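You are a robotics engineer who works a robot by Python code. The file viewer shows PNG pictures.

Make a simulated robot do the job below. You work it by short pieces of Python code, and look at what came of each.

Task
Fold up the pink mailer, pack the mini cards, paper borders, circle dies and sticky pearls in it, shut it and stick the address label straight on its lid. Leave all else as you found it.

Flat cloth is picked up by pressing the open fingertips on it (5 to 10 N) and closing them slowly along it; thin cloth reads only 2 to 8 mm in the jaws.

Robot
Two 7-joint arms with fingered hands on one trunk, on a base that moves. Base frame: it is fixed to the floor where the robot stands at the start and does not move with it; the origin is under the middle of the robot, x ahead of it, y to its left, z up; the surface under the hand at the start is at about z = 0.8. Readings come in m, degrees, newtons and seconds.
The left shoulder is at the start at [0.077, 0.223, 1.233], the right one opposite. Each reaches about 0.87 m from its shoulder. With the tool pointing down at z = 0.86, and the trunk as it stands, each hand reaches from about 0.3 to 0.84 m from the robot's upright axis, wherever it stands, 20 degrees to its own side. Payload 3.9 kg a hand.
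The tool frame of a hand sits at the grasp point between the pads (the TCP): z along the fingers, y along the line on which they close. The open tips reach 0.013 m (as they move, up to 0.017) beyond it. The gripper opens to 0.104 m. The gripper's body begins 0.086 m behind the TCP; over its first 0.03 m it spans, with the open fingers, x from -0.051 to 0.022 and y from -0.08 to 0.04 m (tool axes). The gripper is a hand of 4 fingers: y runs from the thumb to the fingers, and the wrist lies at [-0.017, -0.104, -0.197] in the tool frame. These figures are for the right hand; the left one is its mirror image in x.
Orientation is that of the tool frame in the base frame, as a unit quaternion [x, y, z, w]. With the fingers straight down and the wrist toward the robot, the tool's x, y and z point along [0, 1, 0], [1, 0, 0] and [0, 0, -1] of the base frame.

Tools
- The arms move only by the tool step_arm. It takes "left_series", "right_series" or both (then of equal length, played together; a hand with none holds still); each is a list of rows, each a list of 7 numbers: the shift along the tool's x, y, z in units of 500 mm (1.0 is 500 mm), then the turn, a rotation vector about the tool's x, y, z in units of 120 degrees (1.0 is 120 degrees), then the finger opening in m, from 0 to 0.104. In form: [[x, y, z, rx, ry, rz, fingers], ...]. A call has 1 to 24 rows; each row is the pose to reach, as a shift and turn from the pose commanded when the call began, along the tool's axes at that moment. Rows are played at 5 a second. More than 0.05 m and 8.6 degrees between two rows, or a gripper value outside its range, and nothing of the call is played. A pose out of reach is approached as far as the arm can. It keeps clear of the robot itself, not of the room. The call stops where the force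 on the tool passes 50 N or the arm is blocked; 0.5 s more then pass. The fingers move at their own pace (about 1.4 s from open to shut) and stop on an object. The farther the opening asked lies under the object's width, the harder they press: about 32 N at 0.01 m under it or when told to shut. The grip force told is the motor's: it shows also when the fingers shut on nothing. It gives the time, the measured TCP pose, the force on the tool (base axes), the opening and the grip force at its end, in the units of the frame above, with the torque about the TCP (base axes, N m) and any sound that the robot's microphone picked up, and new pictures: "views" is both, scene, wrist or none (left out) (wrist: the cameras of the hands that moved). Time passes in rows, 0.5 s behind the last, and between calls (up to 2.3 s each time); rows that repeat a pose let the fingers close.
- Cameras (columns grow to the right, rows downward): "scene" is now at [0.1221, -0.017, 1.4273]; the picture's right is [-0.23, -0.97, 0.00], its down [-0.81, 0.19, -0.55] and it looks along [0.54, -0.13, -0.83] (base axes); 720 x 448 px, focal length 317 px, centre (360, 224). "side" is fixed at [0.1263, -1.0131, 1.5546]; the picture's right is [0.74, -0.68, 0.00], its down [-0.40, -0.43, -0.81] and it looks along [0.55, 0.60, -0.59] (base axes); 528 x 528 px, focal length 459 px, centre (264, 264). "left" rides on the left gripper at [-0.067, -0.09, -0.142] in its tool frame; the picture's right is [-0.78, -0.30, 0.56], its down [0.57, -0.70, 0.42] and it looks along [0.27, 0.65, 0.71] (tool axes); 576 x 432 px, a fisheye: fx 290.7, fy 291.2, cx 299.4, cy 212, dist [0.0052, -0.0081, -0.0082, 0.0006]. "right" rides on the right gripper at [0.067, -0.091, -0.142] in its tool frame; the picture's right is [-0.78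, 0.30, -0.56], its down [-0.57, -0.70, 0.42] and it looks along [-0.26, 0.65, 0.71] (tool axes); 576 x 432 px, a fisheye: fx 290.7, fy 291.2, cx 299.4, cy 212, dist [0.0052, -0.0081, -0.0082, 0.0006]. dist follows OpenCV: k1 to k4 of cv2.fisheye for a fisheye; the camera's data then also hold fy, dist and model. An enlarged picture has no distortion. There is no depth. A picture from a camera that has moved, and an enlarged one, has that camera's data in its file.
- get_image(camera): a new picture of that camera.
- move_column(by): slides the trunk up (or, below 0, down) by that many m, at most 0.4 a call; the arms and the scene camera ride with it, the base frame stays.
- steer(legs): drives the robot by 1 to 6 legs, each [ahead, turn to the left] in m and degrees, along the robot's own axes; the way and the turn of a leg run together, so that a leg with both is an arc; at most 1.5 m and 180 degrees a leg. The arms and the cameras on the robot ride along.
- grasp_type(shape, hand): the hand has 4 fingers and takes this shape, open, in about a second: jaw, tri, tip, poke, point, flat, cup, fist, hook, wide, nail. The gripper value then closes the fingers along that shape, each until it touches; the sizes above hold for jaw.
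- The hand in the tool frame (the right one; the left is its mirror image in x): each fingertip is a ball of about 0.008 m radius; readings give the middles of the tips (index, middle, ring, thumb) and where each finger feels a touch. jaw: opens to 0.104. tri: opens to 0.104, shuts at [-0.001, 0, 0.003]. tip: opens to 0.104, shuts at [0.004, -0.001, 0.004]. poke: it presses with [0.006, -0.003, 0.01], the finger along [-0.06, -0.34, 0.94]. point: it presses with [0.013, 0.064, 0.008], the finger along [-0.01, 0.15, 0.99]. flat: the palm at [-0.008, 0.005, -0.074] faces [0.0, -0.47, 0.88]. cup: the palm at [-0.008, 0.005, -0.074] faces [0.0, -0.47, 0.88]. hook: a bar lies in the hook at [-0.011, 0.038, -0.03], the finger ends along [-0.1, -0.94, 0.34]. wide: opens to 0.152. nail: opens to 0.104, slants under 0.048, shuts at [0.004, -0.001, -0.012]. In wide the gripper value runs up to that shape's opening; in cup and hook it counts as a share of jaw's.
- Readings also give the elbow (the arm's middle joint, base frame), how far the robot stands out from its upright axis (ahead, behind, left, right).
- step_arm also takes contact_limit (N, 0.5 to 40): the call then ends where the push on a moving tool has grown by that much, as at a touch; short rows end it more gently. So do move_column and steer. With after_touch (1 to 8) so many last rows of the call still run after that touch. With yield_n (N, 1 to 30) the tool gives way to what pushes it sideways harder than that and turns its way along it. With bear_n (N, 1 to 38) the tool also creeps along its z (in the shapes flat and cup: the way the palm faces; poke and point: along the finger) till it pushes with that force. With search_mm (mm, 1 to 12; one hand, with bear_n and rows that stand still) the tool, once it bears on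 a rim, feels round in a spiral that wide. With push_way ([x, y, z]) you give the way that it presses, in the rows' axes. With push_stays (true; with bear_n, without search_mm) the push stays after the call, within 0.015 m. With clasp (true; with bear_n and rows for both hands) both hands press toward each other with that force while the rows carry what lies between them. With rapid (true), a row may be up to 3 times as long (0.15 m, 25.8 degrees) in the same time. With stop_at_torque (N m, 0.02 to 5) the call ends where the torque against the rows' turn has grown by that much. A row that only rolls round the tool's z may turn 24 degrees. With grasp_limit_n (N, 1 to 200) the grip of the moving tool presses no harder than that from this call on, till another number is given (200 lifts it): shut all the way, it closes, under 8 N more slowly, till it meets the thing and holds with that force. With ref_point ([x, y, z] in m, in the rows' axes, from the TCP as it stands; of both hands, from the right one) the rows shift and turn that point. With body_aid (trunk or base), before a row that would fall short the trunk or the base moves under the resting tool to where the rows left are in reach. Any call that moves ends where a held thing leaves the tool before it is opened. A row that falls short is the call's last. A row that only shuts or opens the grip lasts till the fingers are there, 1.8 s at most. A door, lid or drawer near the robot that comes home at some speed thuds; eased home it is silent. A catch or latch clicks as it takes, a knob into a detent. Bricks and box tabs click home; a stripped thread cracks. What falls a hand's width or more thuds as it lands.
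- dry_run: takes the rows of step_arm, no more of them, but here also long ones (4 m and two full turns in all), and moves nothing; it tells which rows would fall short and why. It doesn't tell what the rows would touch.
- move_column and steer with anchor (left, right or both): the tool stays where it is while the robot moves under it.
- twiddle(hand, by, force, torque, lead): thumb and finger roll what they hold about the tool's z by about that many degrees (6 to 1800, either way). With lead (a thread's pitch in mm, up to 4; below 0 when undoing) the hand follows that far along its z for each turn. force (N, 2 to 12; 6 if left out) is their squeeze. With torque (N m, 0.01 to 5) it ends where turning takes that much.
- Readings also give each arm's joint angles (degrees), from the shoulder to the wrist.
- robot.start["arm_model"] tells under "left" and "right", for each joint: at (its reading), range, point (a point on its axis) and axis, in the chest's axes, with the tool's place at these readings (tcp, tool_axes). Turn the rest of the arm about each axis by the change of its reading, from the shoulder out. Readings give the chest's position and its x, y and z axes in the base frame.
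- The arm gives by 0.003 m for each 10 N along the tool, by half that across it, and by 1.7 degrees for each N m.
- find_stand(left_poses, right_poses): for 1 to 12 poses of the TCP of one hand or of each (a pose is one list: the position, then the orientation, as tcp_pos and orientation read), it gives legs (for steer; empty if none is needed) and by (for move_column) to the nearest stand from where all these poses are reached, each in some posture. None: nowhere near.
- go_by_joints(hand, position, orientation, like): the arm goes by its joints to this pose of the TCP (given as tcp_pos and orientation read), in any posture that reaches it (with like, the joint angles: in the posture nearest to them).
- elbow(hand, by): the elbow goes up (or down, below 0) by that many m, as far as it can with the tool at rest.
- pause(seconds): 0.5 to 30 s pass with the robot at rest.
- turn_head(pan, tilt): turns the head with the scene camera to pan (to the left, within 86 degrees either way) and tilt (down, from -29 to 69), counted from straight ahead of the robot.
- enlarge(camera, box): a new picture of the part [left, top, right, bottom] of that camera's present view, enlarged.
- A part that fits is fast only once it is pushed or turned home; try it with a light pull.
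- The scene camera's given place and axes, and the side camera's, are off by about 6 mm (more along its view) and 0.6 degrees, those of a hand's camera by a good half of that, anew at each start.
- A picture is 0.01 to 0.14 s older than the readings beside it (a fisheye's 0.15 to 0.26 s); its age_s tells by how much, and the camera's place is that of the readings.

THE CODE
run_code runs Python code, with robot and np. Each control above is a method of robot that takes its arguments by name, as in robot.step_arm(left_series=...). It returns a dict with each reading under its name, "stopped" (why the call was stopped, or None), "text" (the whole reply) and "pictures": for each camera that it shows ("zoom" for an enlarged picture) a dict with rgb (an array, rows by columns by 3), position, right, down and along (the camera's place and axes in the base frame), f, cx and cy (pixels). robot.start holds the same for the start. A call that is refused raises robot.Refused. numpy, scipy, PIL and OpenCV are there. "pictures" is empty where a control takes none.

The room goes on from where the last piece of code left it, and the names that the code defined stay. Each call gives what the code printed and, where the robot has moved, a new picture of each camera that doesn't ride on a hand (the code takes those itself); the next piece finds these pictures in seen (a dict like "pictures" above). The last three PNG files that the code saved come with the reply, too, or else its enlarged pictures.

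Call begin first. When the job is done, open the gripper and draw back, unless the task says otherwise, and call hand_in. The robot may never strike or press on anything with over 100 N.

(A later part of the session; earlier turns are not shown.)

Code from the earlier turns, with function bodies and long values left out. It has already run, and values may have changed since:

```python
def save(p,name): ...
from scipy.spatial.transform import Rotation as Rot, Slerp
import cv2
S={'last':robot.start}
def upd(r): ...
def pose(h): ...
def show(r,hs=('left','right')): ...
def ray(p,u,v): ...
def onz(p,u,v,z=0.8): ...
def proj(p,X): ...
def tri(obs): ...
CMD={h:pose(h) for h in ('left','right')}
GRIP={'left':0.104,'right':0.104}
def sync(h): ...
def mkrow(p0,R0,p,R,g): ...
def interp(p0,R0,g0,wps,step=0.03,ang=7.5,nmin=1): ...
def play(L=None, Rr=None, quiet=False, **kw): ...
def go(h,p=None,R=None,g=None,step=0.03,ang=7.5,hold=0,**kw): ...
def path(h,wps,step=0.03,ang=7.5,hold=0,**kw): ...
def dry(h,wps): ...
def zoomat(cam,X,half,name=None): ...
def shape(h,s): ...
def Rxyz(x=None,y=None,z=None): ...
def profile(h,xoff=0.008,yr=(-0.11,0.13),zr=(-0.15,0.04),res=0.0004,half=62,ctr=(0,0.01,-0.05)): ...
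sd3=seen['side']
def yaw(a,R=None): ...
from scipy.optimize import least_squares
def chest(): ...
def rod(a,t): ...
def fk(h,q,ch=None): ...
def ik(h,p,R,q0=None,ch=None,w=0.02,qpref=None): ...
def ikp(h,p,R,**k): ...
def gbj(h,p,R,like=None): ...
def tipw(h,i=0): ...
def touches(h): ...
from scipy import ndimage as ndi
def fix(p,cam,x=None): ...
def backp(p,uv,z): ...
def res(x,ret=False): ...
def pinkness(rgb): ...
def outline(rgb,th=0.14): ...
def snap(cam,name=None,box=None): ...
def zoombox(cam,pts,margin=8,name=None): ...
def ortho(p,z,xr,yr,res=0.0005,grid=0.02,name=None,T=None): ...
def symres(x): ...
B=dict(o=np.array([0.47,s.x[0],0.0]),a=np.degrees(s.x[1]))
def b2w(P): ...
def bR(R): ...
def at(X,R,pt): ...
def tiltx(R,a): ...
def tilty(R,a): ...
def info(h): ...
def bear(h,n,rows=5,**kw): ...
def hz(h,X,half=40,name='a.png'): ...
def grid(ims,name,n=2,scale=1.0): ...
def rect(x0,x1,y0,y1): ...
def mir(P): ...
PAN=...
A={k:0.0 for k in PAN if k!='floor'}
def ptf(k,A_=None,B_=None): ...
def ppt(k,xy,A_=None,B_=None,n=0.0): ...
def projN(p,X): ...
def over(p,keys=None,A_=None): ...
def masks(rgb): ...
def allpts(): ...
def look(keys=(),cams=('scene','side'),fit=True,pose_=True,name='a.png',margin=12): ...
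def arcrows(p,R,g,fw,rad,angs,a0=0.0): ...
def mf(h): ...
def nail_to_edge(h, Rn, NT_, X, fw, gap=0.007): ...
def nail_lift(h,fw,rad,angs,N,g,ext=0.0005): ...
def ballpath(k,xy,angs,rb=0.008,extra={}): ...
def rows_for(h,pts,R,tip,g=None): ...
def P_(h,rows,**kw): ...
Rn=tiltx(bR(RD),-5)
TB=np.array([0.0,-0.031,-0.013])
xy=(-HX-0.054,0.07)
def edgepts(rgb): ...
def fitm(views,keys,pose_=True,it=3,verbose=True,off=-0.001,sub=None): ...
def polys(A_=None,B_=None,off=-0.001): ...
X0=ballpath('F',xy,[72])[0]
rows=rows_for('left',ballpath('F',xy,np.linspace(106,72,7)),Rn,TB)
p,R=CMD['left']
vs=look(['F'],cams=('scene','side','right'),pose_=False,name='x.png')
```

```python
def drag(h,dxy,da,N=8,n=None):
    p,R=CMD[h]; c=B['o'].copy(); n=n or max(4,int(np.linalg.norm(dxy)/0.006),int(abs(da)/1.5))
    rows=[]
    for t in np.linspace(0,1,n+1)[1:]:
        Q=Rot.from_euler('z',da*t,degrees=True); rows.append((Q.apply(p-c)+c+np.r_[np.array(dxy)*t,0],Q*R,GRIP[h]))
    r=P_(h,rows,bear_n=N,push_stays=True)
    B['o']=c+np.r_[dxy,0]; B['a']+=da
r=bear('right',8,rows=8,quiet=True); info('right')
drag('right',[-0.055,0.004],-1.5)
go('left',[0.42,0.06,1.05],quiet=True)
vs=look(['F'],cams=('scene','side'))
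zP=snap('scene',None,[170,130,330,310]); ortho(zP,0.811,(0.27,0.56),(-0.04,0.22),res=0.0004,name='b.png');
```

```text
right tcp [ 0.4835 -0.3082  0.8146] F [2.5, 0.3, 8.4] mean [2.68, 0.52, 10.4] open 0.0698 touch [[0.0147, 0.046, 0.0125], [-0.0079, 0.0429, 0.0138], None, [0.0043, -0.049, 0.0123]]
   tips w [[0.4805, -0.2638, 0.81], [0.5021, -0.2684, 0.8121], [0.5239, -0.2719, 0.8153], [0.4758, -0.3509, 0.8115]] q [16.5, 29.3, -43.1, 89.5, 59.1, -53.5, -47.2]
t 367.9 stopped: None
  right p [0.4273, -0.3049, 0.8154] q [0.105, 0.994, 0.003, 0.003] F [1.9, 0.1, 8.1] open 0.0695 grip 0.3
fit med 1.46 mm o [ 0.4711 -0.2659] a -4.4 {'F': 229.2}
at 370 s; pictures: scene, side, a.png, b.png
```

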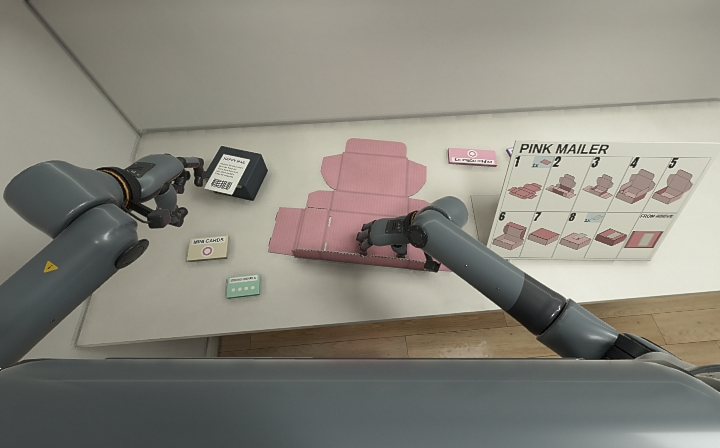

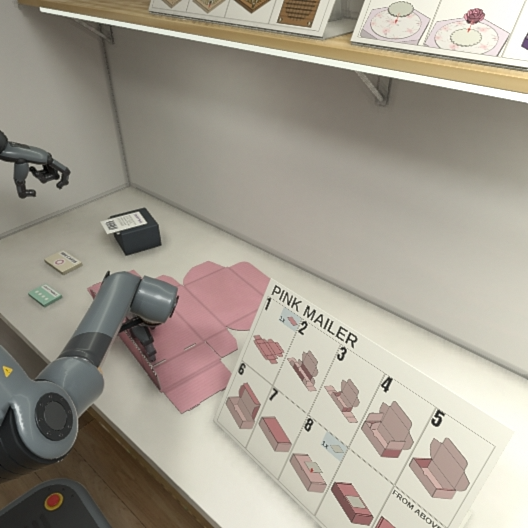

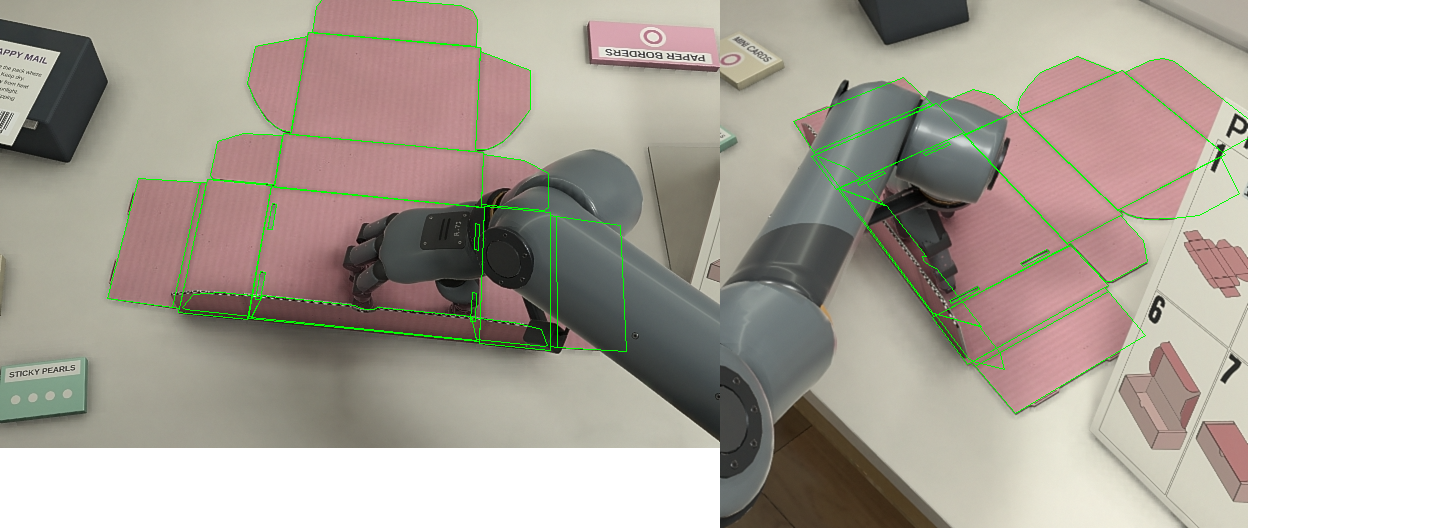

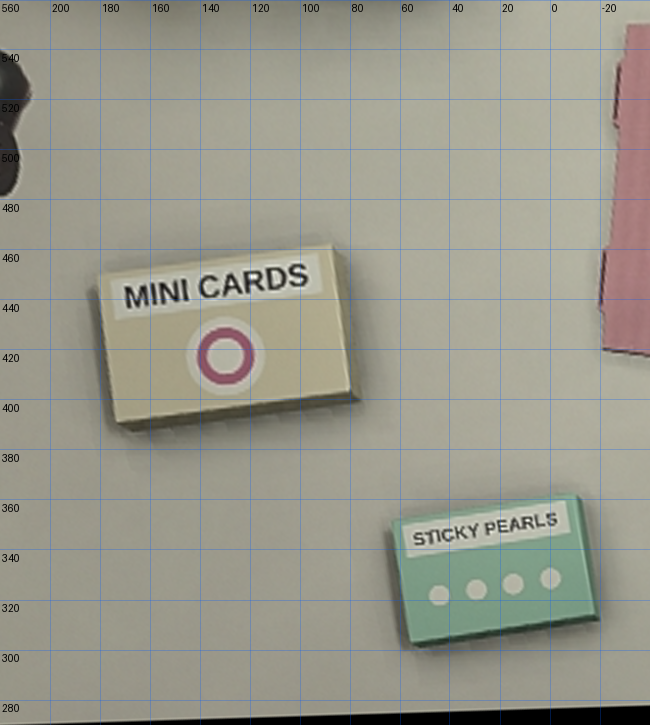

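```python
A['F']=89.6; B['o'][:2]=[0.4711,-0.2659]; B['a']=-4.4
p,R=CMD['right']
Rp=bR(yaw(90))
go('right',p+[0.012,0,0.006],Rp,quiet=True); info('right')
p,R=CMD['right']
r=go('right',p+[-0.05,0.0,0],step=0.004,contact_limit=4); info('right')
B['o'][0]-=0.03
def fitpose(vs,keys=(),rng=0.03):
    # coarse search, then fine fit
    best=None; o0=B['o'].copy(); a0=B['a']
    dts=[]
    for p in vs:
        e,thin=edgepts(p['rgb']); dts.append(np.minimum(ndi.distance_transform_edt(~(e|thin)),8))
    def samp(B_):
        PP=polys(None,B_); return np.concatenate([np.concatenate([np.linspace(a,b,max(2,int(np.linalg.norm(a-b)/0.01)),endpoint=False) for a,b in zip(P,np.roll(P,-1,0))]) for P in PP.values()])
    for da in np.arange(-10,10.1,2):
        X=samp(dict(o=o0,a=a0+da))
        for dx in np.arange(-rng,rng+1e-9,0.004):
            for dy in np.arange(-rng,rng+1e-9,0.004):
                c=0
                for p,dt in zip(vs,dts):
                    uv=projN(p,X+[dx,dy,0]).astype(int); ok=(uv[:,0]>=0)&(uv[:,0]<dt.shape[1])&(uv[:,1]>=0)&(uv[:,1]<dt.shape[0])
                    c+=dt[uv[ok,1],uv[ok,0]].sum()+8*(~ok).sum()
                if best is None or c<best[0]: best=(c,dx,dy,da)
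    B['o']=o0+[best[1],best[2],0]; B['a']=a0+best[3]
    fitm(vs,list(keys),it=2)
def look(keys=(),cams=('scene','side'),fit=True,pose_=True,name='a.png',margin=14,search=0,it=2):
    vs=[zoombox(c,allpts(),margin) for c in cams]
    if search: fitpose(vs,keys,search)
    elif fit: fitm(vs,list(keys),pose_,it=it)
    if name: grid([over(v) for v in vs],name)
    return vs
vs=look(['F'],search=0.03)
```

```text
right tcp [ 0.4375 -0.3061  0.8168] F [0.2, -1.0, -0.7] mean None open 0.0693 touch None
   tips w [[0.43, -0.2625, 0.8132], [0.4521, -0.2644, 0.8129], [0.4739, -0.2657, 0.8169], [0.434, -0.3503, 0.8138]] q [12.6, 32.7, -45.4, 97.0, 59.2, -55.3, -48.8]
t 374.1 stopped: None
  right p [0.3865, -0.3054, 0.8172] q [0.039, 0.999, -0.001, -0.002] F [0.1, 0.0, 0.0] open 0.07 grip 0.0
right tcp [ 0.3865 -0.3054  0.8172] F [0.1, 0.0, 0.0] mean None open 0.07 touch None
   tips w [[0.3791, -0.2618, 0.8135], [0.4012, -0.2637, 0.8133], [0.423, -0.2651, 0.8173], [0.3829, -0.3496, 0.8142]] q [5.5, 35.8, -46.8, 105.6, 53.6, -53.8, -45.0]
fit med 1.06 mm o [ 0.4424 -0.264 ] a -4.1 {'F': 85.6}
at 374 s; pictures: scene, side, a.png
```

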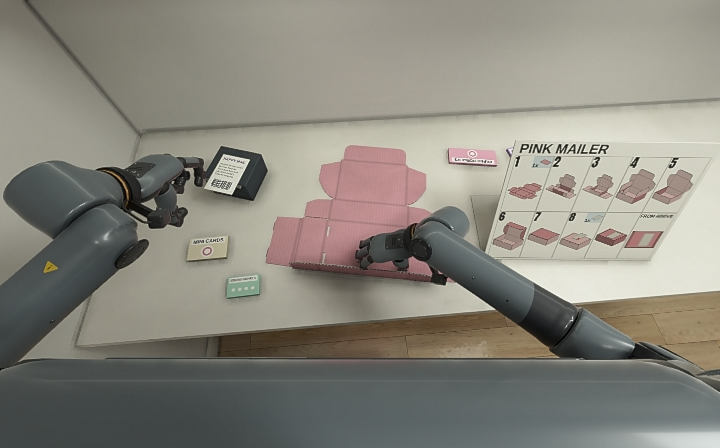

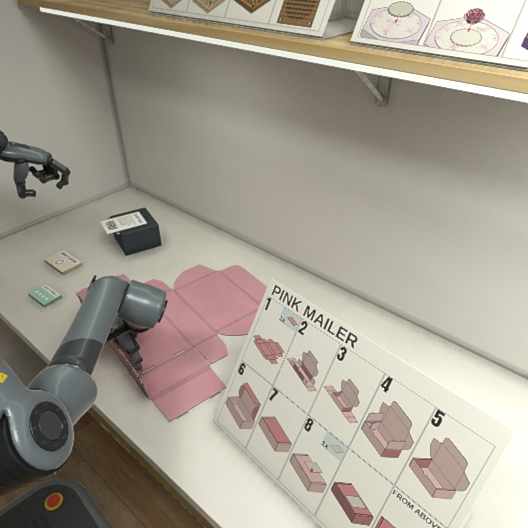

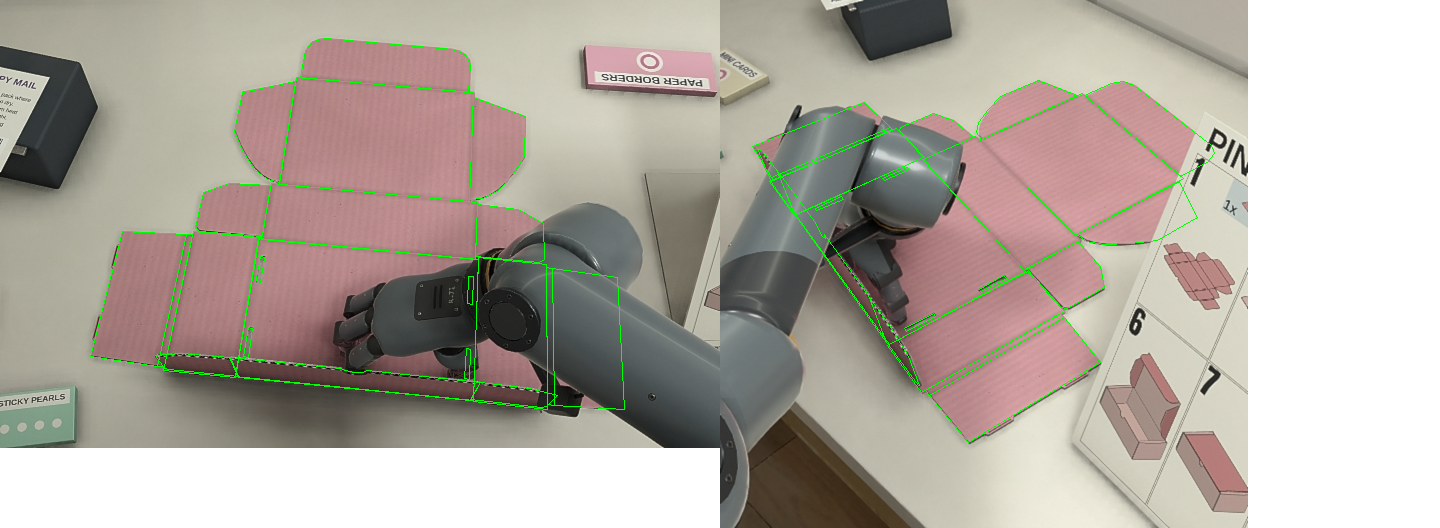

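```python
p,R=CMD['right']
r=go('right',p+[-0.02,0.001,0],step=0.004,contact_limit=4,quiet=True)
B['o'][0]-=0.02
go('right',b2w([-0.025,-0.04,0.822]),quiet=True)
r=go('right',b2w([-0.025,-0.04,0.805]),step=0.003,contact_limit=3,quiet=True)
r=bear('right',18,rows=8,push_stays=True,quiet=True); info('right')
A['F']=88; vs=look(['F'],search=0.012)
fw=b2w([1,0,0])-b2w([0,0,0])
NI={'left':np.array([-0.0125,0.025,-0.004]),'right':np.array([0.0125,0.025,-0.004])}
for ya in (0,-15):
  Ri=tiltx(bR(yaw(ya)),4)
  for dz in (0,-0.1):
    c,C=chest()
    ikp('left',at(b2w([0.345,0.0,0.80]),Ri,NI['left']),Ri,ch=(c+[0,0,dz],C))
```

```text
right tcp [ 0.3928 -0.3001  0.8147] F [-2.7, -2.0, 19.6] mean [-1.46, -1.36, 16.4] open 0.0716 touch [None, [-0.0098, 0.0425, 0.0134], None, [0.0037, -0.0506, 0.0129]]
   tips w [[0.3844, -0.2565, 0.811], [0.4067, -0.2591, 0.8107], [0.4292, -0.2598, 0.8155], [0.3893, -0.3442, 0.8112]] q [6.7, 35.1, -47.1, 103.9, 54.5, -53.1, -45.8]
fit med 1.10 mm o [ 0.4227 -0.2628] a -4.2 {'F': 85.2}
left q [  65.   -7. -147.   19.   76.  -14.   90.] err 0.054 8.7 margin 0 elbow [ 0.307 -0.11   1.202] wrist [ 0.585 -0.22   1.015]
left q [  74.   -5. -124.   21.   89.  -27.   60.] err 0.015 4.0 margin 18 elbow [ 0.329 -0.125  1.148] wrist [ 0.628 -0.24   1.   ]
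left q [  65.   -6. -145.   19.   81.   -7.   70.] err 0.056 9.0 margin 2 elbow [ 0.309 -0.105  1.202] wrist [ 0.593 -0.201  1.016]
left q [  72.   -2. -111.   21.   89.  -24.   33.] err 0.016 4.5 margin 19 elbow [ 0.333 -0.113  1.147] wrist [ 0.638 -0.214  1.   ]
at 380 s; pictures: scene, side, a.png
```

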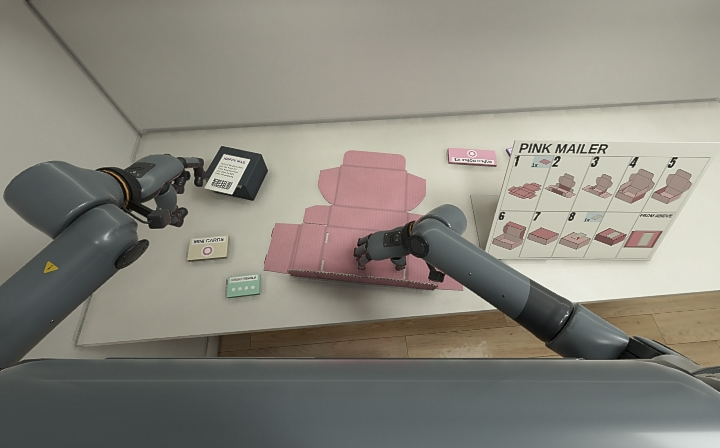

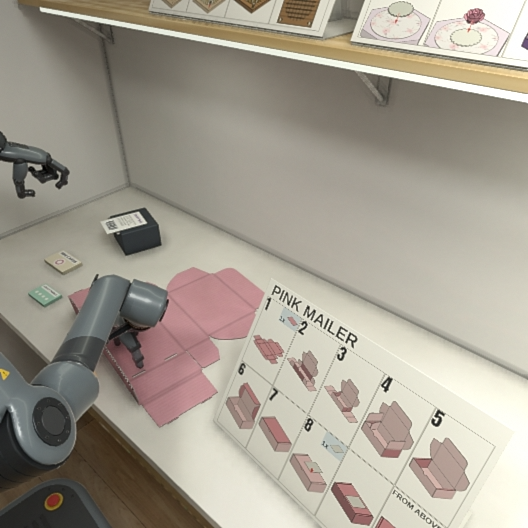

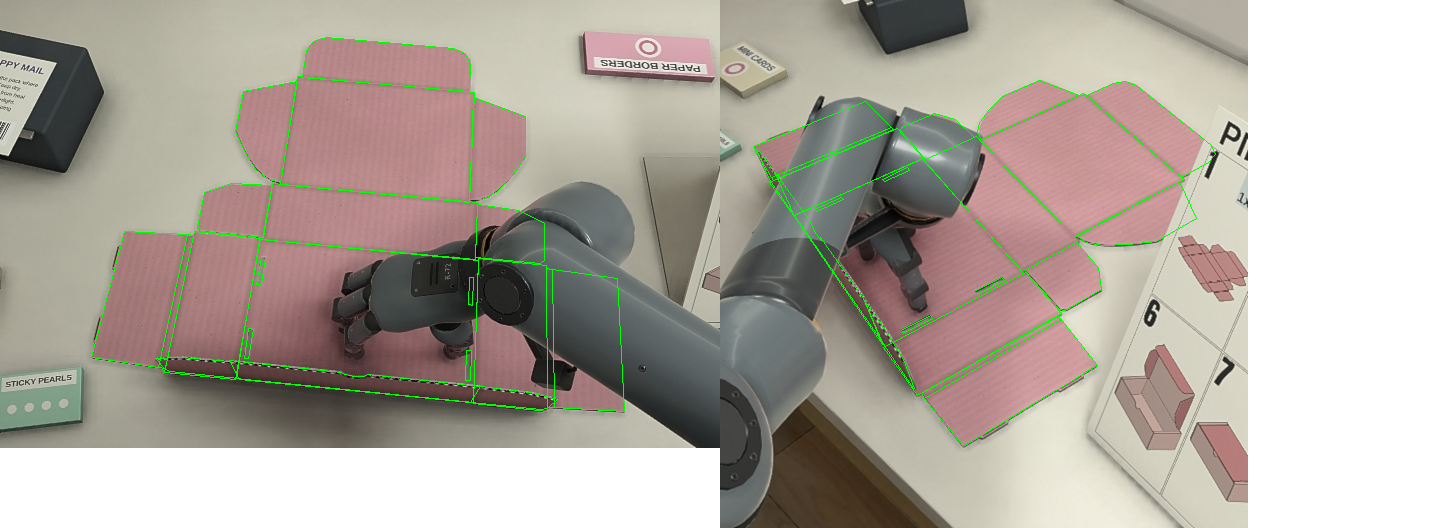

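```python
z=snap('side','a.png',[0,340,188,528])
zz=fix(sd3,'side')
for u,v in [(72,408),(72,390),(150,469),(190,505)]:
    print((u,v),[onz(zz,u,v,h).round(3) for h in (0,0.15,0.3,0.7)])
q=snap('right','b.png'); q=snap('left','c.png')
```

```text
(72, 408) [array([ 0.35 ,  0.359, -0.   ]), array([0.329, 0.227, 0.15 ]), array([0.308, 0.095, 0.3  ]), array([ 0.252, -0.257,  0.7  ])]
(72, 390) [array([0.389, 0.446, 0.   ]), array([0.364, 0.305, 0.15 ]), array([0.339, 0.165, 0.3  ]), array([ 0.273, -0.21 ,  0.7  ])]
(150, 469) [array([ 0.444, -0.078,  0.   ]), array([ 0.413, -0.168,  0.15 ]), array([ 0.383, -0.258,  0.3  ]), array([ 0.303, -0.498,  0.7  ])]
(190, 505) [array([ 0.474, -0.279,  0.   ]), array([ 0.441, -0.35 ,  0.15 ]), array([ 0.408, -0.42 ,  0.3  ]), array([ 0.32 , -0.609,  0.7  ])]
at 380 s; pictures: a.png, b.png, c.png
```

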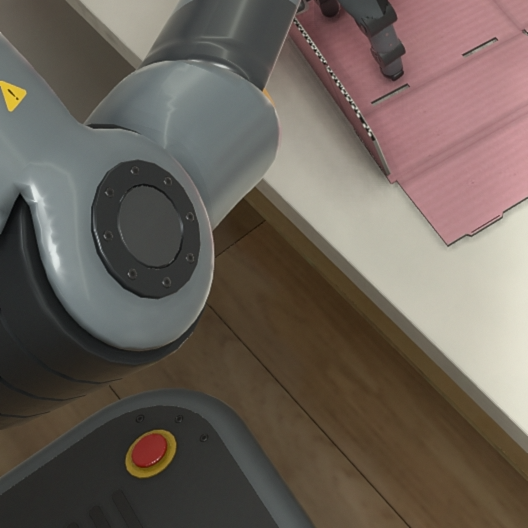

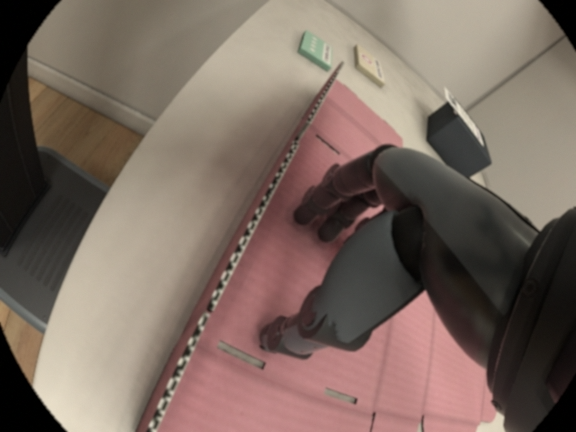

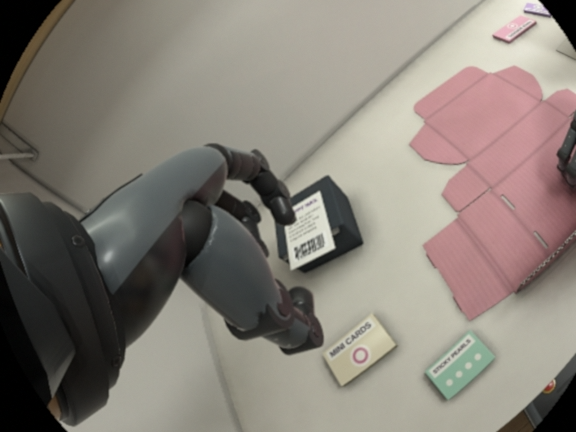

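```python
p,R=CMD['right']; go('right',p+[0.005,0,0.02],quiet=True); go('right',p+[0.0,0,0.17],quiet=True)
go('left',[0.42,0.03,1.08],quiet=True)
r=upd(robot.steer(legs=[[0.06,-1.7]],contact_limit=10)); print(r['stopped'],r['robot x, y, heading'])
r=upd(robot.move_column(by=-0.06)); sync('left'); sync('right'); show(r)
def pin(h,xy,ya,N=18,g=0.07,zup=0.92):
    R=bR(yaw(ya))
    go(h,b2w([xy[0],xy[1],zup]),R,g=g,quiet=True)
    go(h,b2w([xy[0],xy[1],0.826]),quiet=True,hold=1)
    r=go(h,b2w([xy[0],xy[1],0.805]),step=0.003,contact_limit=3,quiet=True)
    r=bear(h,N,rows=8,push_stays=True,quiet=True); info(h)
pin('right',(-0.025,-0.04),90)
upd(robot.turn_head(pan=0,tilt=60))
vs=look(['F'],search=0.008)
for ya in (0,):
  Ri=tiltx(bR(yaw(ya)),4)
  ikp('left',at(b2w([0.345,0.03,0.80]),Ri,NI['left']),Ri)
  print(dry('left',[(at(b2w([0.30,0.03,0.93]),Ri,NI['left']),Ri),(at(b2w([0.345,0.03,0.80]),Ri,NI['left']),Ri)]))
```

```text
None [0.0601, -0.2514, 0.0]
t 386.7 stopped: None
  left p [0.4883, 0.0201, 1.0207] q [0.743, 0.667, 0.029, 0.037] F [-0.3, -0.3, -0.2] open 0.0451 grip 0.0
  right p [0.4525, -0.3107, 0.9162] q [0.053, 0.999, -0.003, -0.002] F [0.1, -0.5, 0.4] open 0.0723 grip 0.0
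right tcp [ 0.3946 -0.3007  0.8162] F [-2.4, -2.2, 18.1] mean [-1.52, -1.43, 15.97] open 0.0699 touch [[0.0155, 0.0457, 0.012], [-0.0106, 0.0425, 0.0118], None, [0.0037, -0.0497, 0.0119]]
   tips w [[0.3859, -0.2572, 0.8124], [0.4078, -0.2594, 0.8137], [0.4307, -0.2601, 0.817], [0.3913, -0.3448, 0.8128]] q [0.3, 41.1, -47.8, 122.2, 47.5, -57.9, -36.7]
fit med 1.10 mm o [ 0.4226 -0.2621] a -4.2 {'F': 85.4}
left q [ 57.  11. -82.  44.  36. -41.  66.] err 0.000 0.0 margin 34 elbow [ 0.387 -0.044  1.143] wrist [ 0.656 -0.22   1.001]
left hand would fall short: row 1, 2 (row 1: joint 1, 2 at its end (1 is at the shoulder); short by 0.224 m and 6.0 degrees; another posture of the arm reaches the last pose; with body_aid the robot looks for a place from which the rows are in reach)
left fingertips at the last pose, as now bent (base frame): [[0.774, -0.256, 0.808], [0.746, -0.233, 0.844], [0.744, -0.214, 0.852], [0.715, -0.242, 0.813]]
at 394 s; pictures: scene, side, a.png
```

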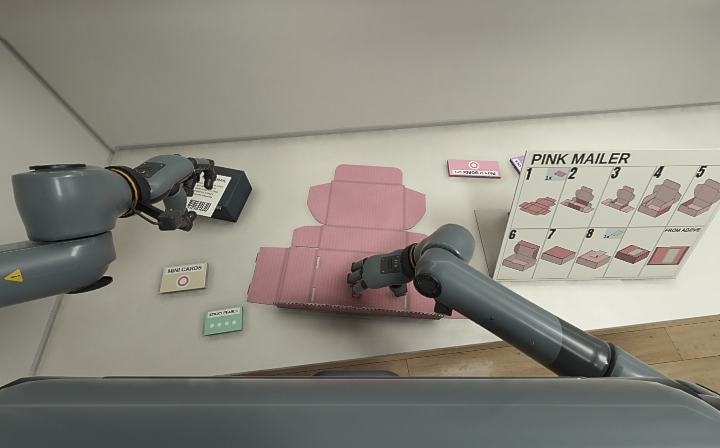

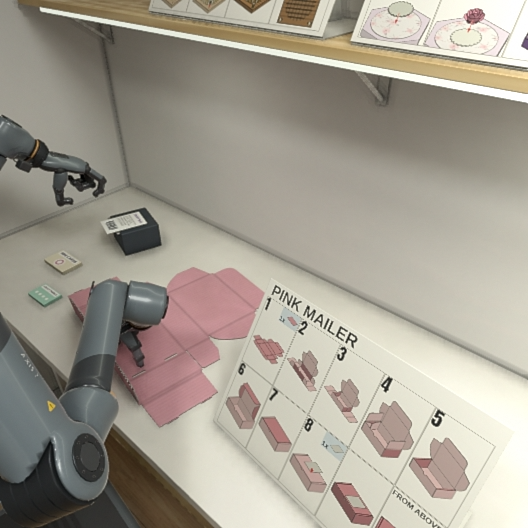

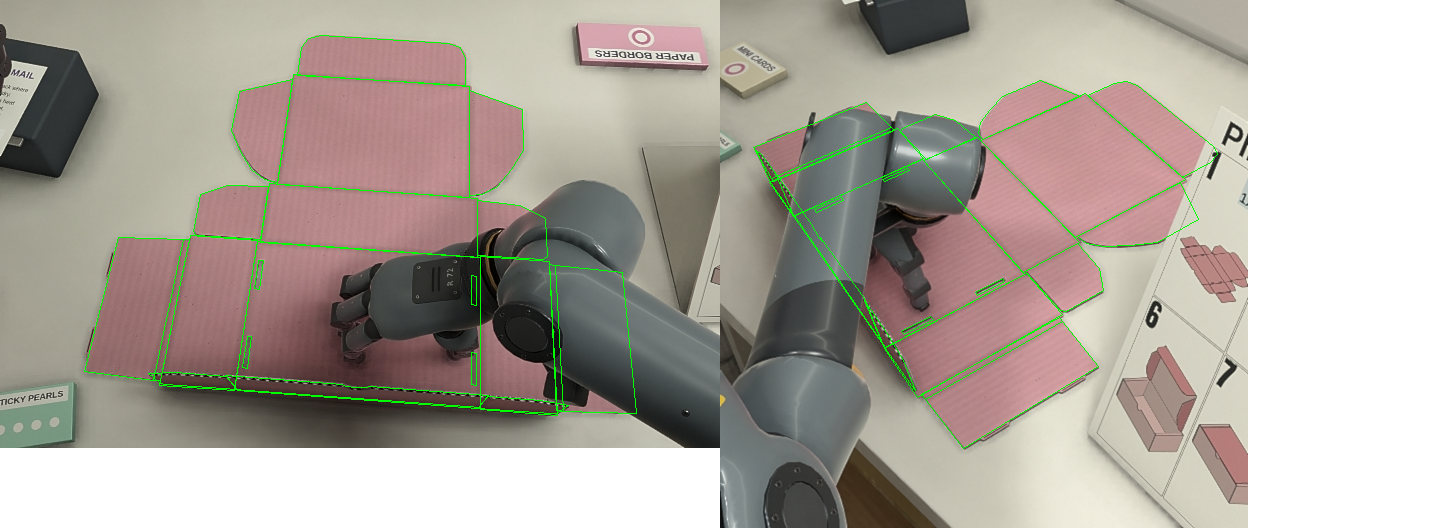

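```python
print(S['last']['left_joint angles'],S['last']['left_elbow'])
Ri=tiltx(bR(yaw(0)),4)
gbj('left',[0.58,-0.04,1.01],Ri)
print(dry('left',[(at(b2w([0.30,0.03,0.93]),Ri,NI['left']),Ri),(at(b2w([0.345,0.03,0.80]),Ri,NI['left']),Ri)]))
info('right')
```

```text
[-39.3, 102.5, 3.5, 143.9, 17.4, -38.4, 82.2] [0.1269, 0.2604, 1.3516]
left q [ 11.  40. -21. 126.  25. -87.  37.] err 0.000 0.0 margin 18 elbow [0.213 0.147 1.078] wrist [ 0.491 -0.017  1.213]
t 396.8 stopped: None
  left p [0.5804, -0.0394, 1.0109] q [0.731, 0.681, -0.023, -0.023] F [0.1, 0.3, 2.0] open 0.0451 grip 0.0
[10.9, 39.5, -21.0, 126.5, 24.9, -87.5, 36.3] [0.2144, 0.1453, 1.0736]
every row is in reach
left fingertips at the last pose, as now bent (base frame): [[0.772, -0.256, 0.805], [0.744, -0.233, 0.842], [0.742, -0.214, 0.85], [0.713, -0.241, 0.811]]
right tcp [ 0.3947 -0.3006  0.8164] F [-2.9, -3.1, 17.4] mean None open 0.0707 touch [None, [-0.0106, 0.0416, 0.0131], None, [0.0041, -0.0496, 0.0124]]
   tips w [[0.3869, -0.2583, 0.8131], [0.4091, -0.2587, 0.8129], [0.4311, -0.2603, 0.8173], [0.3912, -0.3446, 0.8128]] q [0.2, 41.1, -47.7, 122.3, 47.6, -57.8, -36.8]
at 397 s; pictures: scene, side
```

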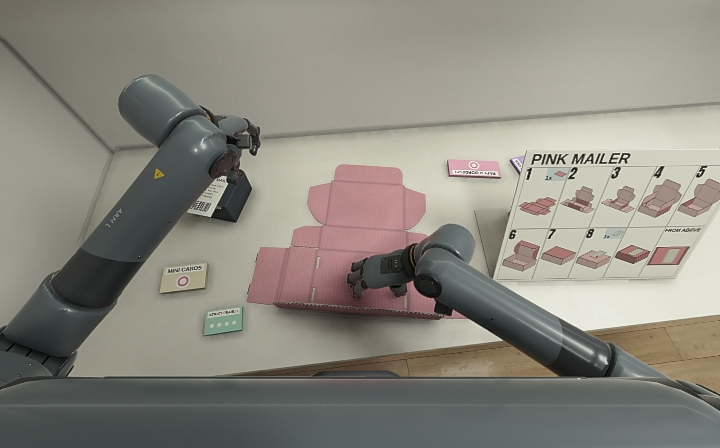

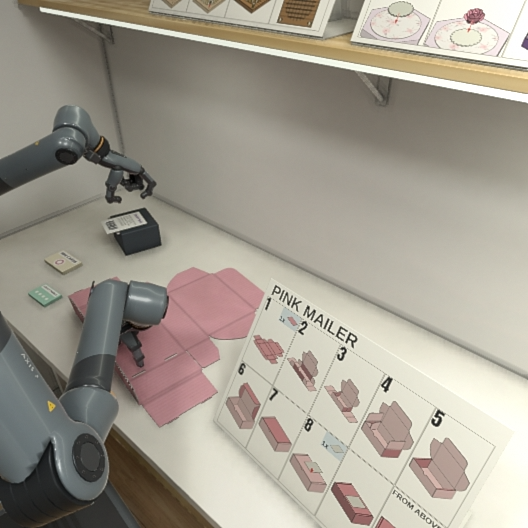

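```python
Ri=tiltx(bR(yaw(0)),3)
go('left',at(b2w([0.33,0.01,0.92]),Ri,NI['left']),Ri,quiet=True)
nail_to_edge('left',Ri,NI['left'],b2w([0.334,0.01,0]),-fw,gap=0.008)
p,R=CMD['left']; pw=[float(x) for x in R.inv().apply(-fw)]
r=bear('left',4,rows=6,push_way=pw,quiet=True); info('left')
ok=nail_lift('left',-fw,0.23,[0,1.5,3,5,7.5,10],4,0.045)
vs=look(fit=False)
hz('left',tipw('left',0),50,'b.png');
```

```text
left tcp [ 0.7381 -0.2626  0.797 ] F [-0.1, -1.0, 2.6] mean [-0.15, -0.15, 2.07] open 0.0462 touch [[-0.0137, 0.0252, -0.0043], None, None, [-0.0059, -0.0264, -0.0041]]
   tips w [[0.7679, -0.2746, 0.8074], [0.7385, -0.2518, 0.843], [0.7367, -0.2322, 0.8515], [0.7087, -0.2608, 0.8123]] q [47.7, 0.9, -53.8, 38.6, 13.8, -46.1, 53.3]
stopped in row 11 (left hand): the force on the tool changed by as much as was asked; the commanded pose now lies on the row's line, as far along as the tool got 0.005307727668040859
left tcp [ 0.7328 -0.2623  0.7978] F [4.2, -0.8, 2.5] mean None open 0.0473 touch [[-0.0117, 0.026, -0.0051], None, None, None]
   tips w [[0.7629, -0.275, 0.8069], [0.7328, -0.2514, 0.8438], [0.7309, -0.2318, 0.8522], [0.7021, -0.2606, 0.8125]] q [45.6, 2.4, -53.5, 43.0, 11.7, -48.0, 54.5]
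left tcp [ 0.7337 -0.2623  0.7982] F [5.0, -0.3, 1.5] mean [5.07, -0.37, 2.7] open 0.0454 touch [[-0.0117, 0.0254, -0.0055], None, None, None]
   tips w [[0.7627, -0.2744, 0.8086], [0.7341, -0.2514, 0.8442], [0.7323, -0.2318, 0.8527], [0.7031, -0.2604, 0.8131]] q [45.9, 2.2, -53.5, 42.2, 12.5, -47.5, 53.6]
1.5 [0.7337, -0.2622, 0.8026] [4.3, 0.0, -0.2] [[-0.0134, 0.0251, -0.004], None, None, None]
3 [0.7331, -0.2613, 0.8094] [5.6, -0.8, 0.4] [[-0.013, 0.0243, -0.005], None, None, None]
5 [0.7336, -0.2634, 0.8169] [5.1, -0.7, 0.2] [[-0.0132, 0.0253, -0.0051], None, None, None]
7.5 [0.7326, -0.262, 0.8261] [4.7, -0.7, 0.4] [[-0.0145, 0.0254, -0.0041], None, None, None]
10 [0.7307, -0.2624, 0.8358] [3.1, -0.5, 0.8] [[-0.014, 0.0254, -0.0035], None, None, None]
at 415 s; pictures: scene, side, a.png, b.png
```

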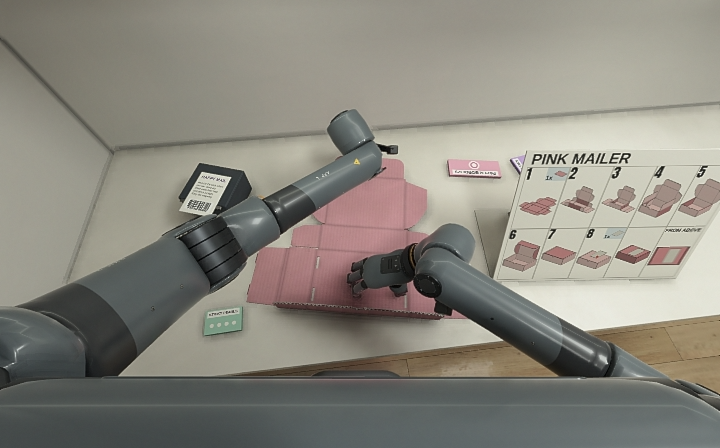

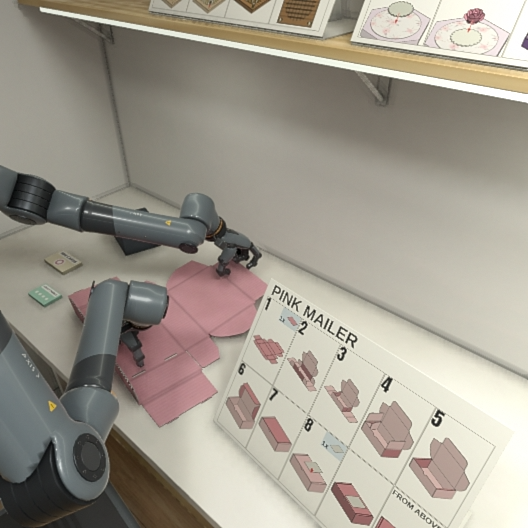

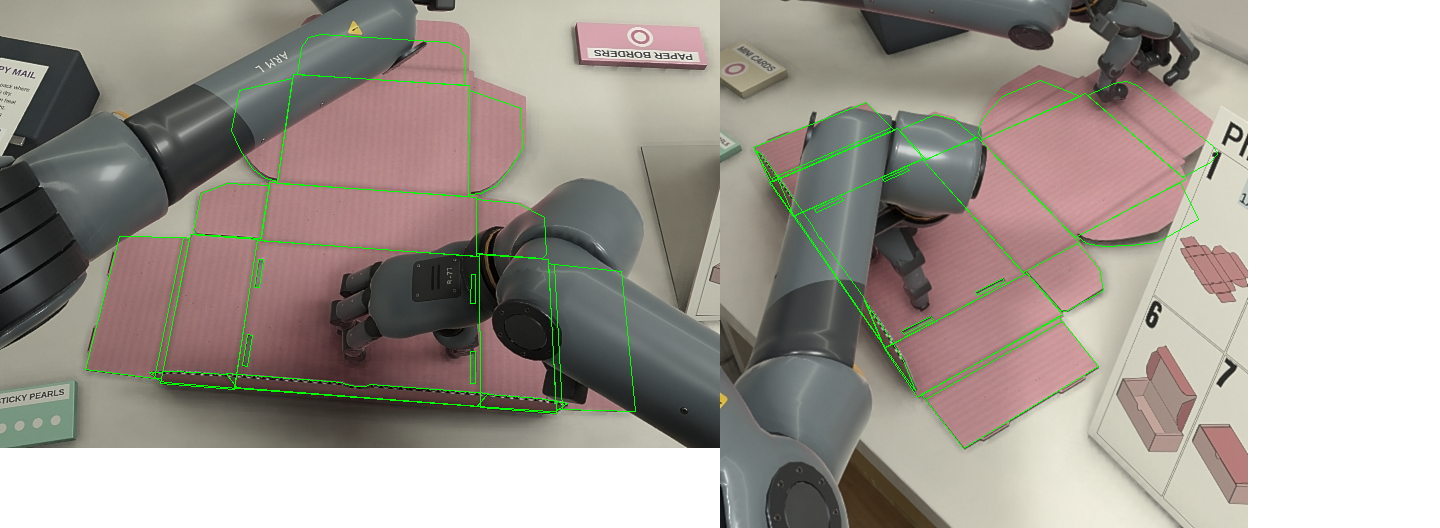

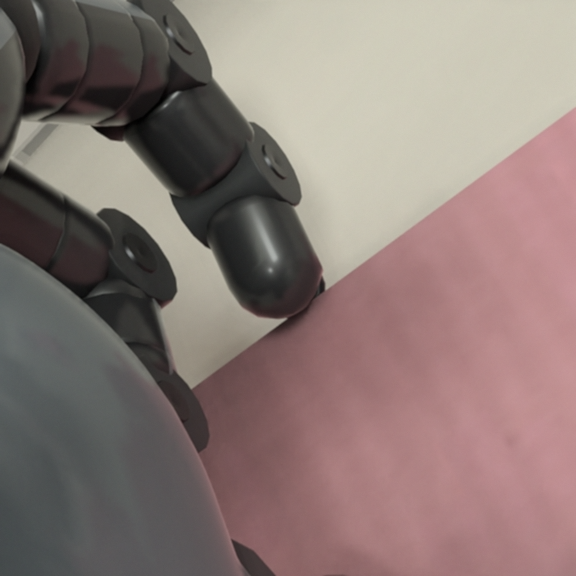

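```python
ok=nail_lift('left',-fw,0.25,[9,12,15,18,21,24,27,30,33],[4,4,4,3.5,3.5,3,3,2.8],0.045)
A.update(K=18,lid=15,tuck=5)
vs=look(['K','lid','tuck'],pose_=False,it=3)
```

```text
12 [0.7294, -0.2616, 0.8504] [3.1, -0.1, -0.1] [[-0.0136, 0.0245, -0.0043], None, None, None]
15 [0.7252, -0.262, 0.8627] [0.6, -0.5, 0.4] None
fit med 1.25 mm o [ 0.4226 -0.2621] a -4.2 {'K': 0.2, 'lid': -0.5, 'tuck': 1.4}
at 417 s; pictures: scene, side, a.png
```

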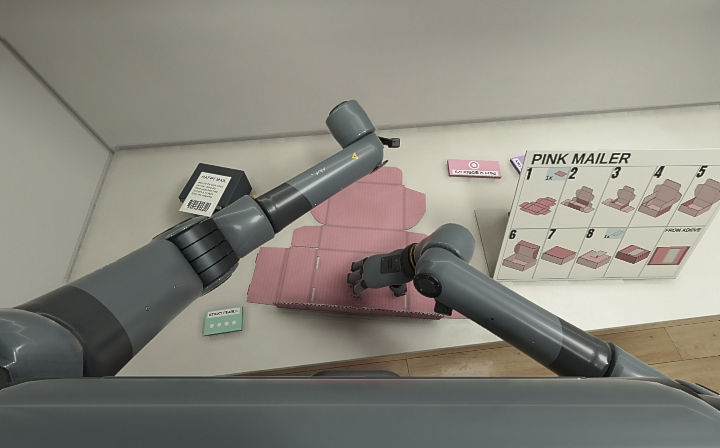

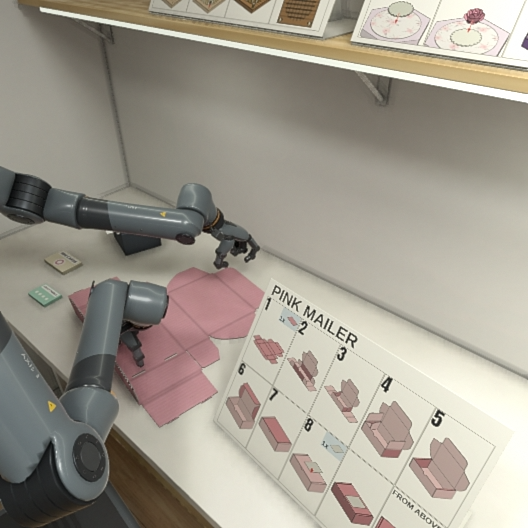

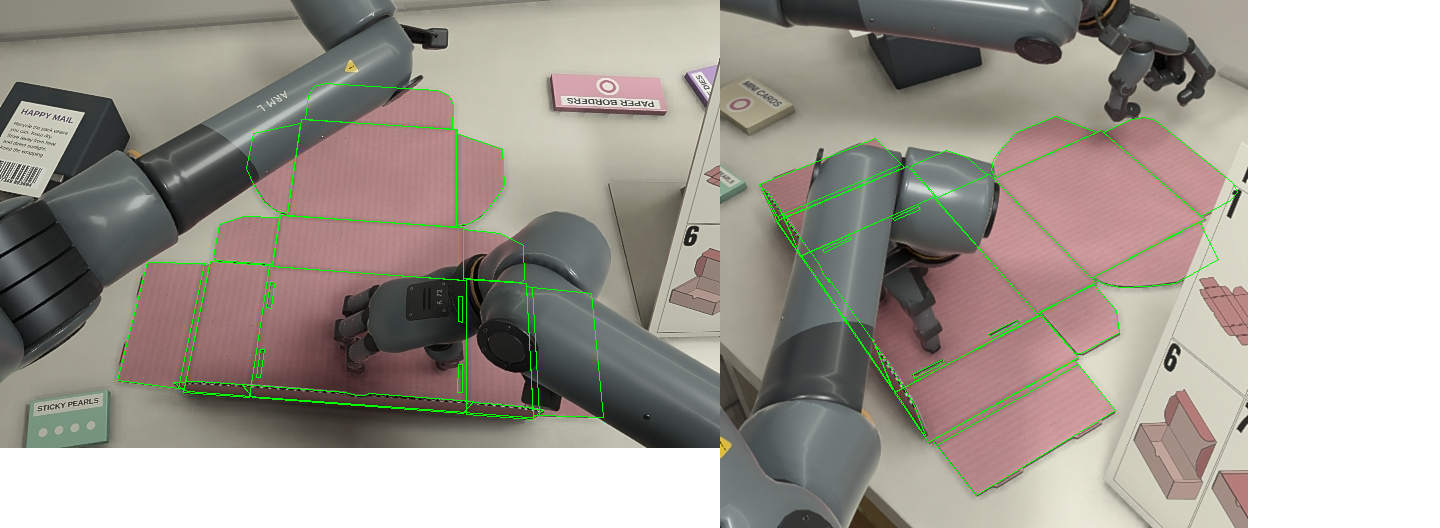

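```python
A.update(K=0,lid=0,tuck=1.4)
Ri=tiltx(bR(yaw(0)),6)
go('left',at(b2w([0.343,0.01,0.87]),Ri,NI['left']),Ri,quiet=True)
nail_to_edge('left',Ri,NI['left'],b2w([0.334,0.01,0]),-fw,gap=0.008)
p,R=CMD['left']
pw2=[float(x) for x in R.inv().apply(-fw*0.8+np.array([0,0,-0.6]))]
r=bear('left',9,rows=8,push_way=pw2,quiet=True); info('left')
i1=hz('left',tipw('left',0),36,None)['rgb']
pw=[float(x) for x in R.inv().apply(-fw)]
ok=nail_lift('left',-fw,0.23,[0,1,2,4,6,8,10,12,14],5.5,0.045,ext=0.0008)
i2=hz('left',tipw('left',0),36,None)['rgb']
grid([i1,i2],'b.png')
```

```text
left tcp [ 0.7413 -0.2628  0.7973] F [-0.5, 0.3, 2.7] mean [-0.28, 0.35, 1.92] open 0.0455 touch [[-0.013, 0.0265, -0.0038], None, None, None]
   tips w [[0.7704, -0.2746, 0.807], [0.7436, -0.2519, 0.8433], [0.7421, -0.2323, 0.8518], [0.7114, -0.2611, 0.8135]] q [50.4, -1.7, -51.4, 33.1, 17.2, -46.2, 49.4]
stopped in row 13 (left hand): the force on the tool changed by as much as was asked; the commanded pose now lies on the row's line, as far along as the tool got 0.007601531100714001
left tcp [ 0.7337 -0.2625  0.7984] F [4.7, -1.8, 1.3] mean None open 0.0455 touch [[-0.0122, 0.0259, -0.0051], None, None, None]
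   tips w [[0.7642, -0.2744, 0.8064], [0.736, -0.2516, 0.8444], [0.7345, -0.232, 0.8529], [0.7038, -0.2608, 0.8146]] q [47.3, 0.5, -50.9, 39.7, 14.7, -49.2, 50.4]
left tcp [ 0.7317 -0.2615  0.7998] F [8.5, -0.4, 3.7] mean [7.09, -0.17, 3.77] open 0.0465 touch [[-0.013, 0.0255, -0.005], None, None, None]
   tips w [[0.7617, -0.2724, 0.8088], [0.7337, -0.2505, 0.8458], [0.732, -0.231, 0.8542], [0.7017, -0.26, 0.8159]] q [46.9, 0.6, -50.9, 40.1, 14.1, -49.0, 50.9]
1 [0.7319, -0.2622, 0.8001] [7.5, -1.1, 0.5] [[-0.0132, 0.0252, -0.0039], None, None, None]
2 [0.7342, -0.2625, 0.8051] [6.6, 0.1, -0.2] [[-0.0137, 0.0242, -0.0051], None, None, None]
4 [0.7336, -0.2618, 0.811] [5.8, 0.2, 0.2] [[-0.0132, 0.0238, -0.005], None, None, None]
6 [0.7324, -0.2615, 0.8203] [5.6, 0.8, 0.7] [[-0.0123, 0.0247, -0.0041], None, None, None]
8 [0.7316, -0.2622, 0.8279] [4.8, 0.3, 0.3] [[-0.0125, 0.0248, -0.0033], None, None, None]
10 [0.7298, -0.2617, 0.8354] [6.4, 0.4, 0.2] [[-0.0138, 0.0248, -0.0042], None, None, None]
12 [0.7293, -0.261, 0.8439] [6.3, 0.9, 0.1] [[-0.0135, 0.0246, -0.0039], None, None, None]
14 [0.7272, -0.2615, 0.8514] [5.4, 0.1, -0.4] [[-0.0143, 0.0254, -0.0039], None, None, None]
at 437 s; pictures: scene, side, b.png
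```

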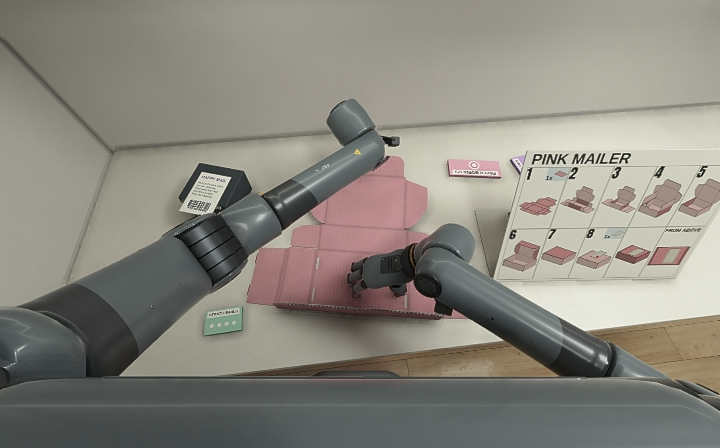

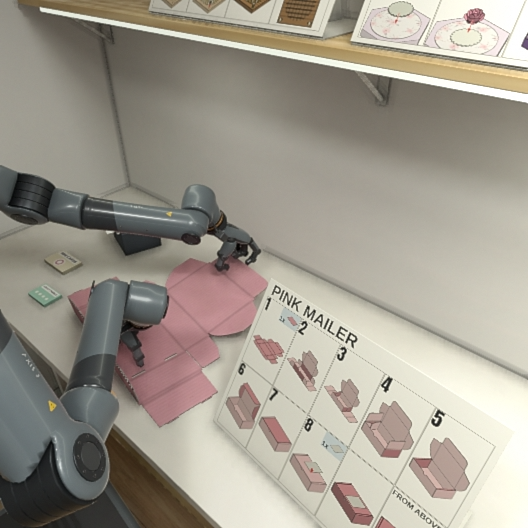

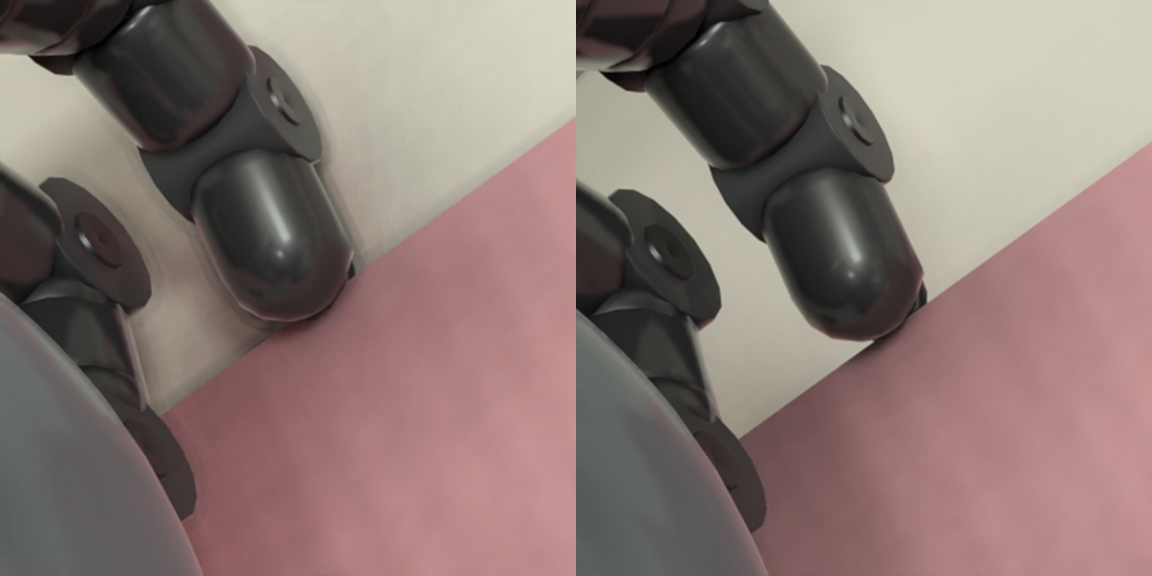

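```python
A.update(K=7,lid=7,tuck=3)
vs=look(['K','lid','tuck'],pose_=False,it=3,name='b.png')
ok=nail_lift('left',-fw,0.23,[14,16,18,20,22,24,26,28,30],[5.5,5.5,5,5,5,4.5,4.5,4],0.045,ext=0.001)
if ok: A.update(K=15,lid=18,tuck=5)
else: A.update(K=2,lid=2,tuck=2)
vs=look(['K','lid','tuck'],pose_=False,it=3)
```

```text
fit med 1.31 mm o [ 0.4226 -0.2621] a -4.2 {'K': 3.1, 'lid': 11.7, 'tuck': -2.0}
16 [0.725, -0.2607, 0.8589] [4.0, 1.1, 0.3] [[-0.0138, 0.025, -0.0035], None, None, None]
18 [0.7245, -0.2608, 0.8664] [4.4, 1.1, -0.2] [[-0.0138, 0.0257, -0.0032], None, None, None]
20 [0.7219, -0.2612, 0.8739] [4.6, 0.7, 0.4] [[-0.014, 0.0249, -0.0038], None, None, None]
22 [0.7194, -0.2609, 0.8805] [4.3, 0.1, 1.2] [[-0.0143, 0.0256, -0.0041], None, None, None]
24 [0.7169, -0.262, 0.8888] [3.7, -1.5, 0.4] [[-0.0143, 0.0245, -0.0034], None, None, None]
26 [0.713, -0.2609, 0.8976] [4.0, -0.2, 0.7] [[-0.0144, 0.0255, -0.0039], None, None, None]
28 [0.7081, -0.261, 0.904] [-1.0, 0.2, -0.2] None
fit med 1.32 mm o [ 0.4226 -0.2621] a -4.2 {'K': -0.2, 'lid': 0.3, 'tuck': -0.2}
at 445 s; pictures: scene, side, b.png, a.png
```

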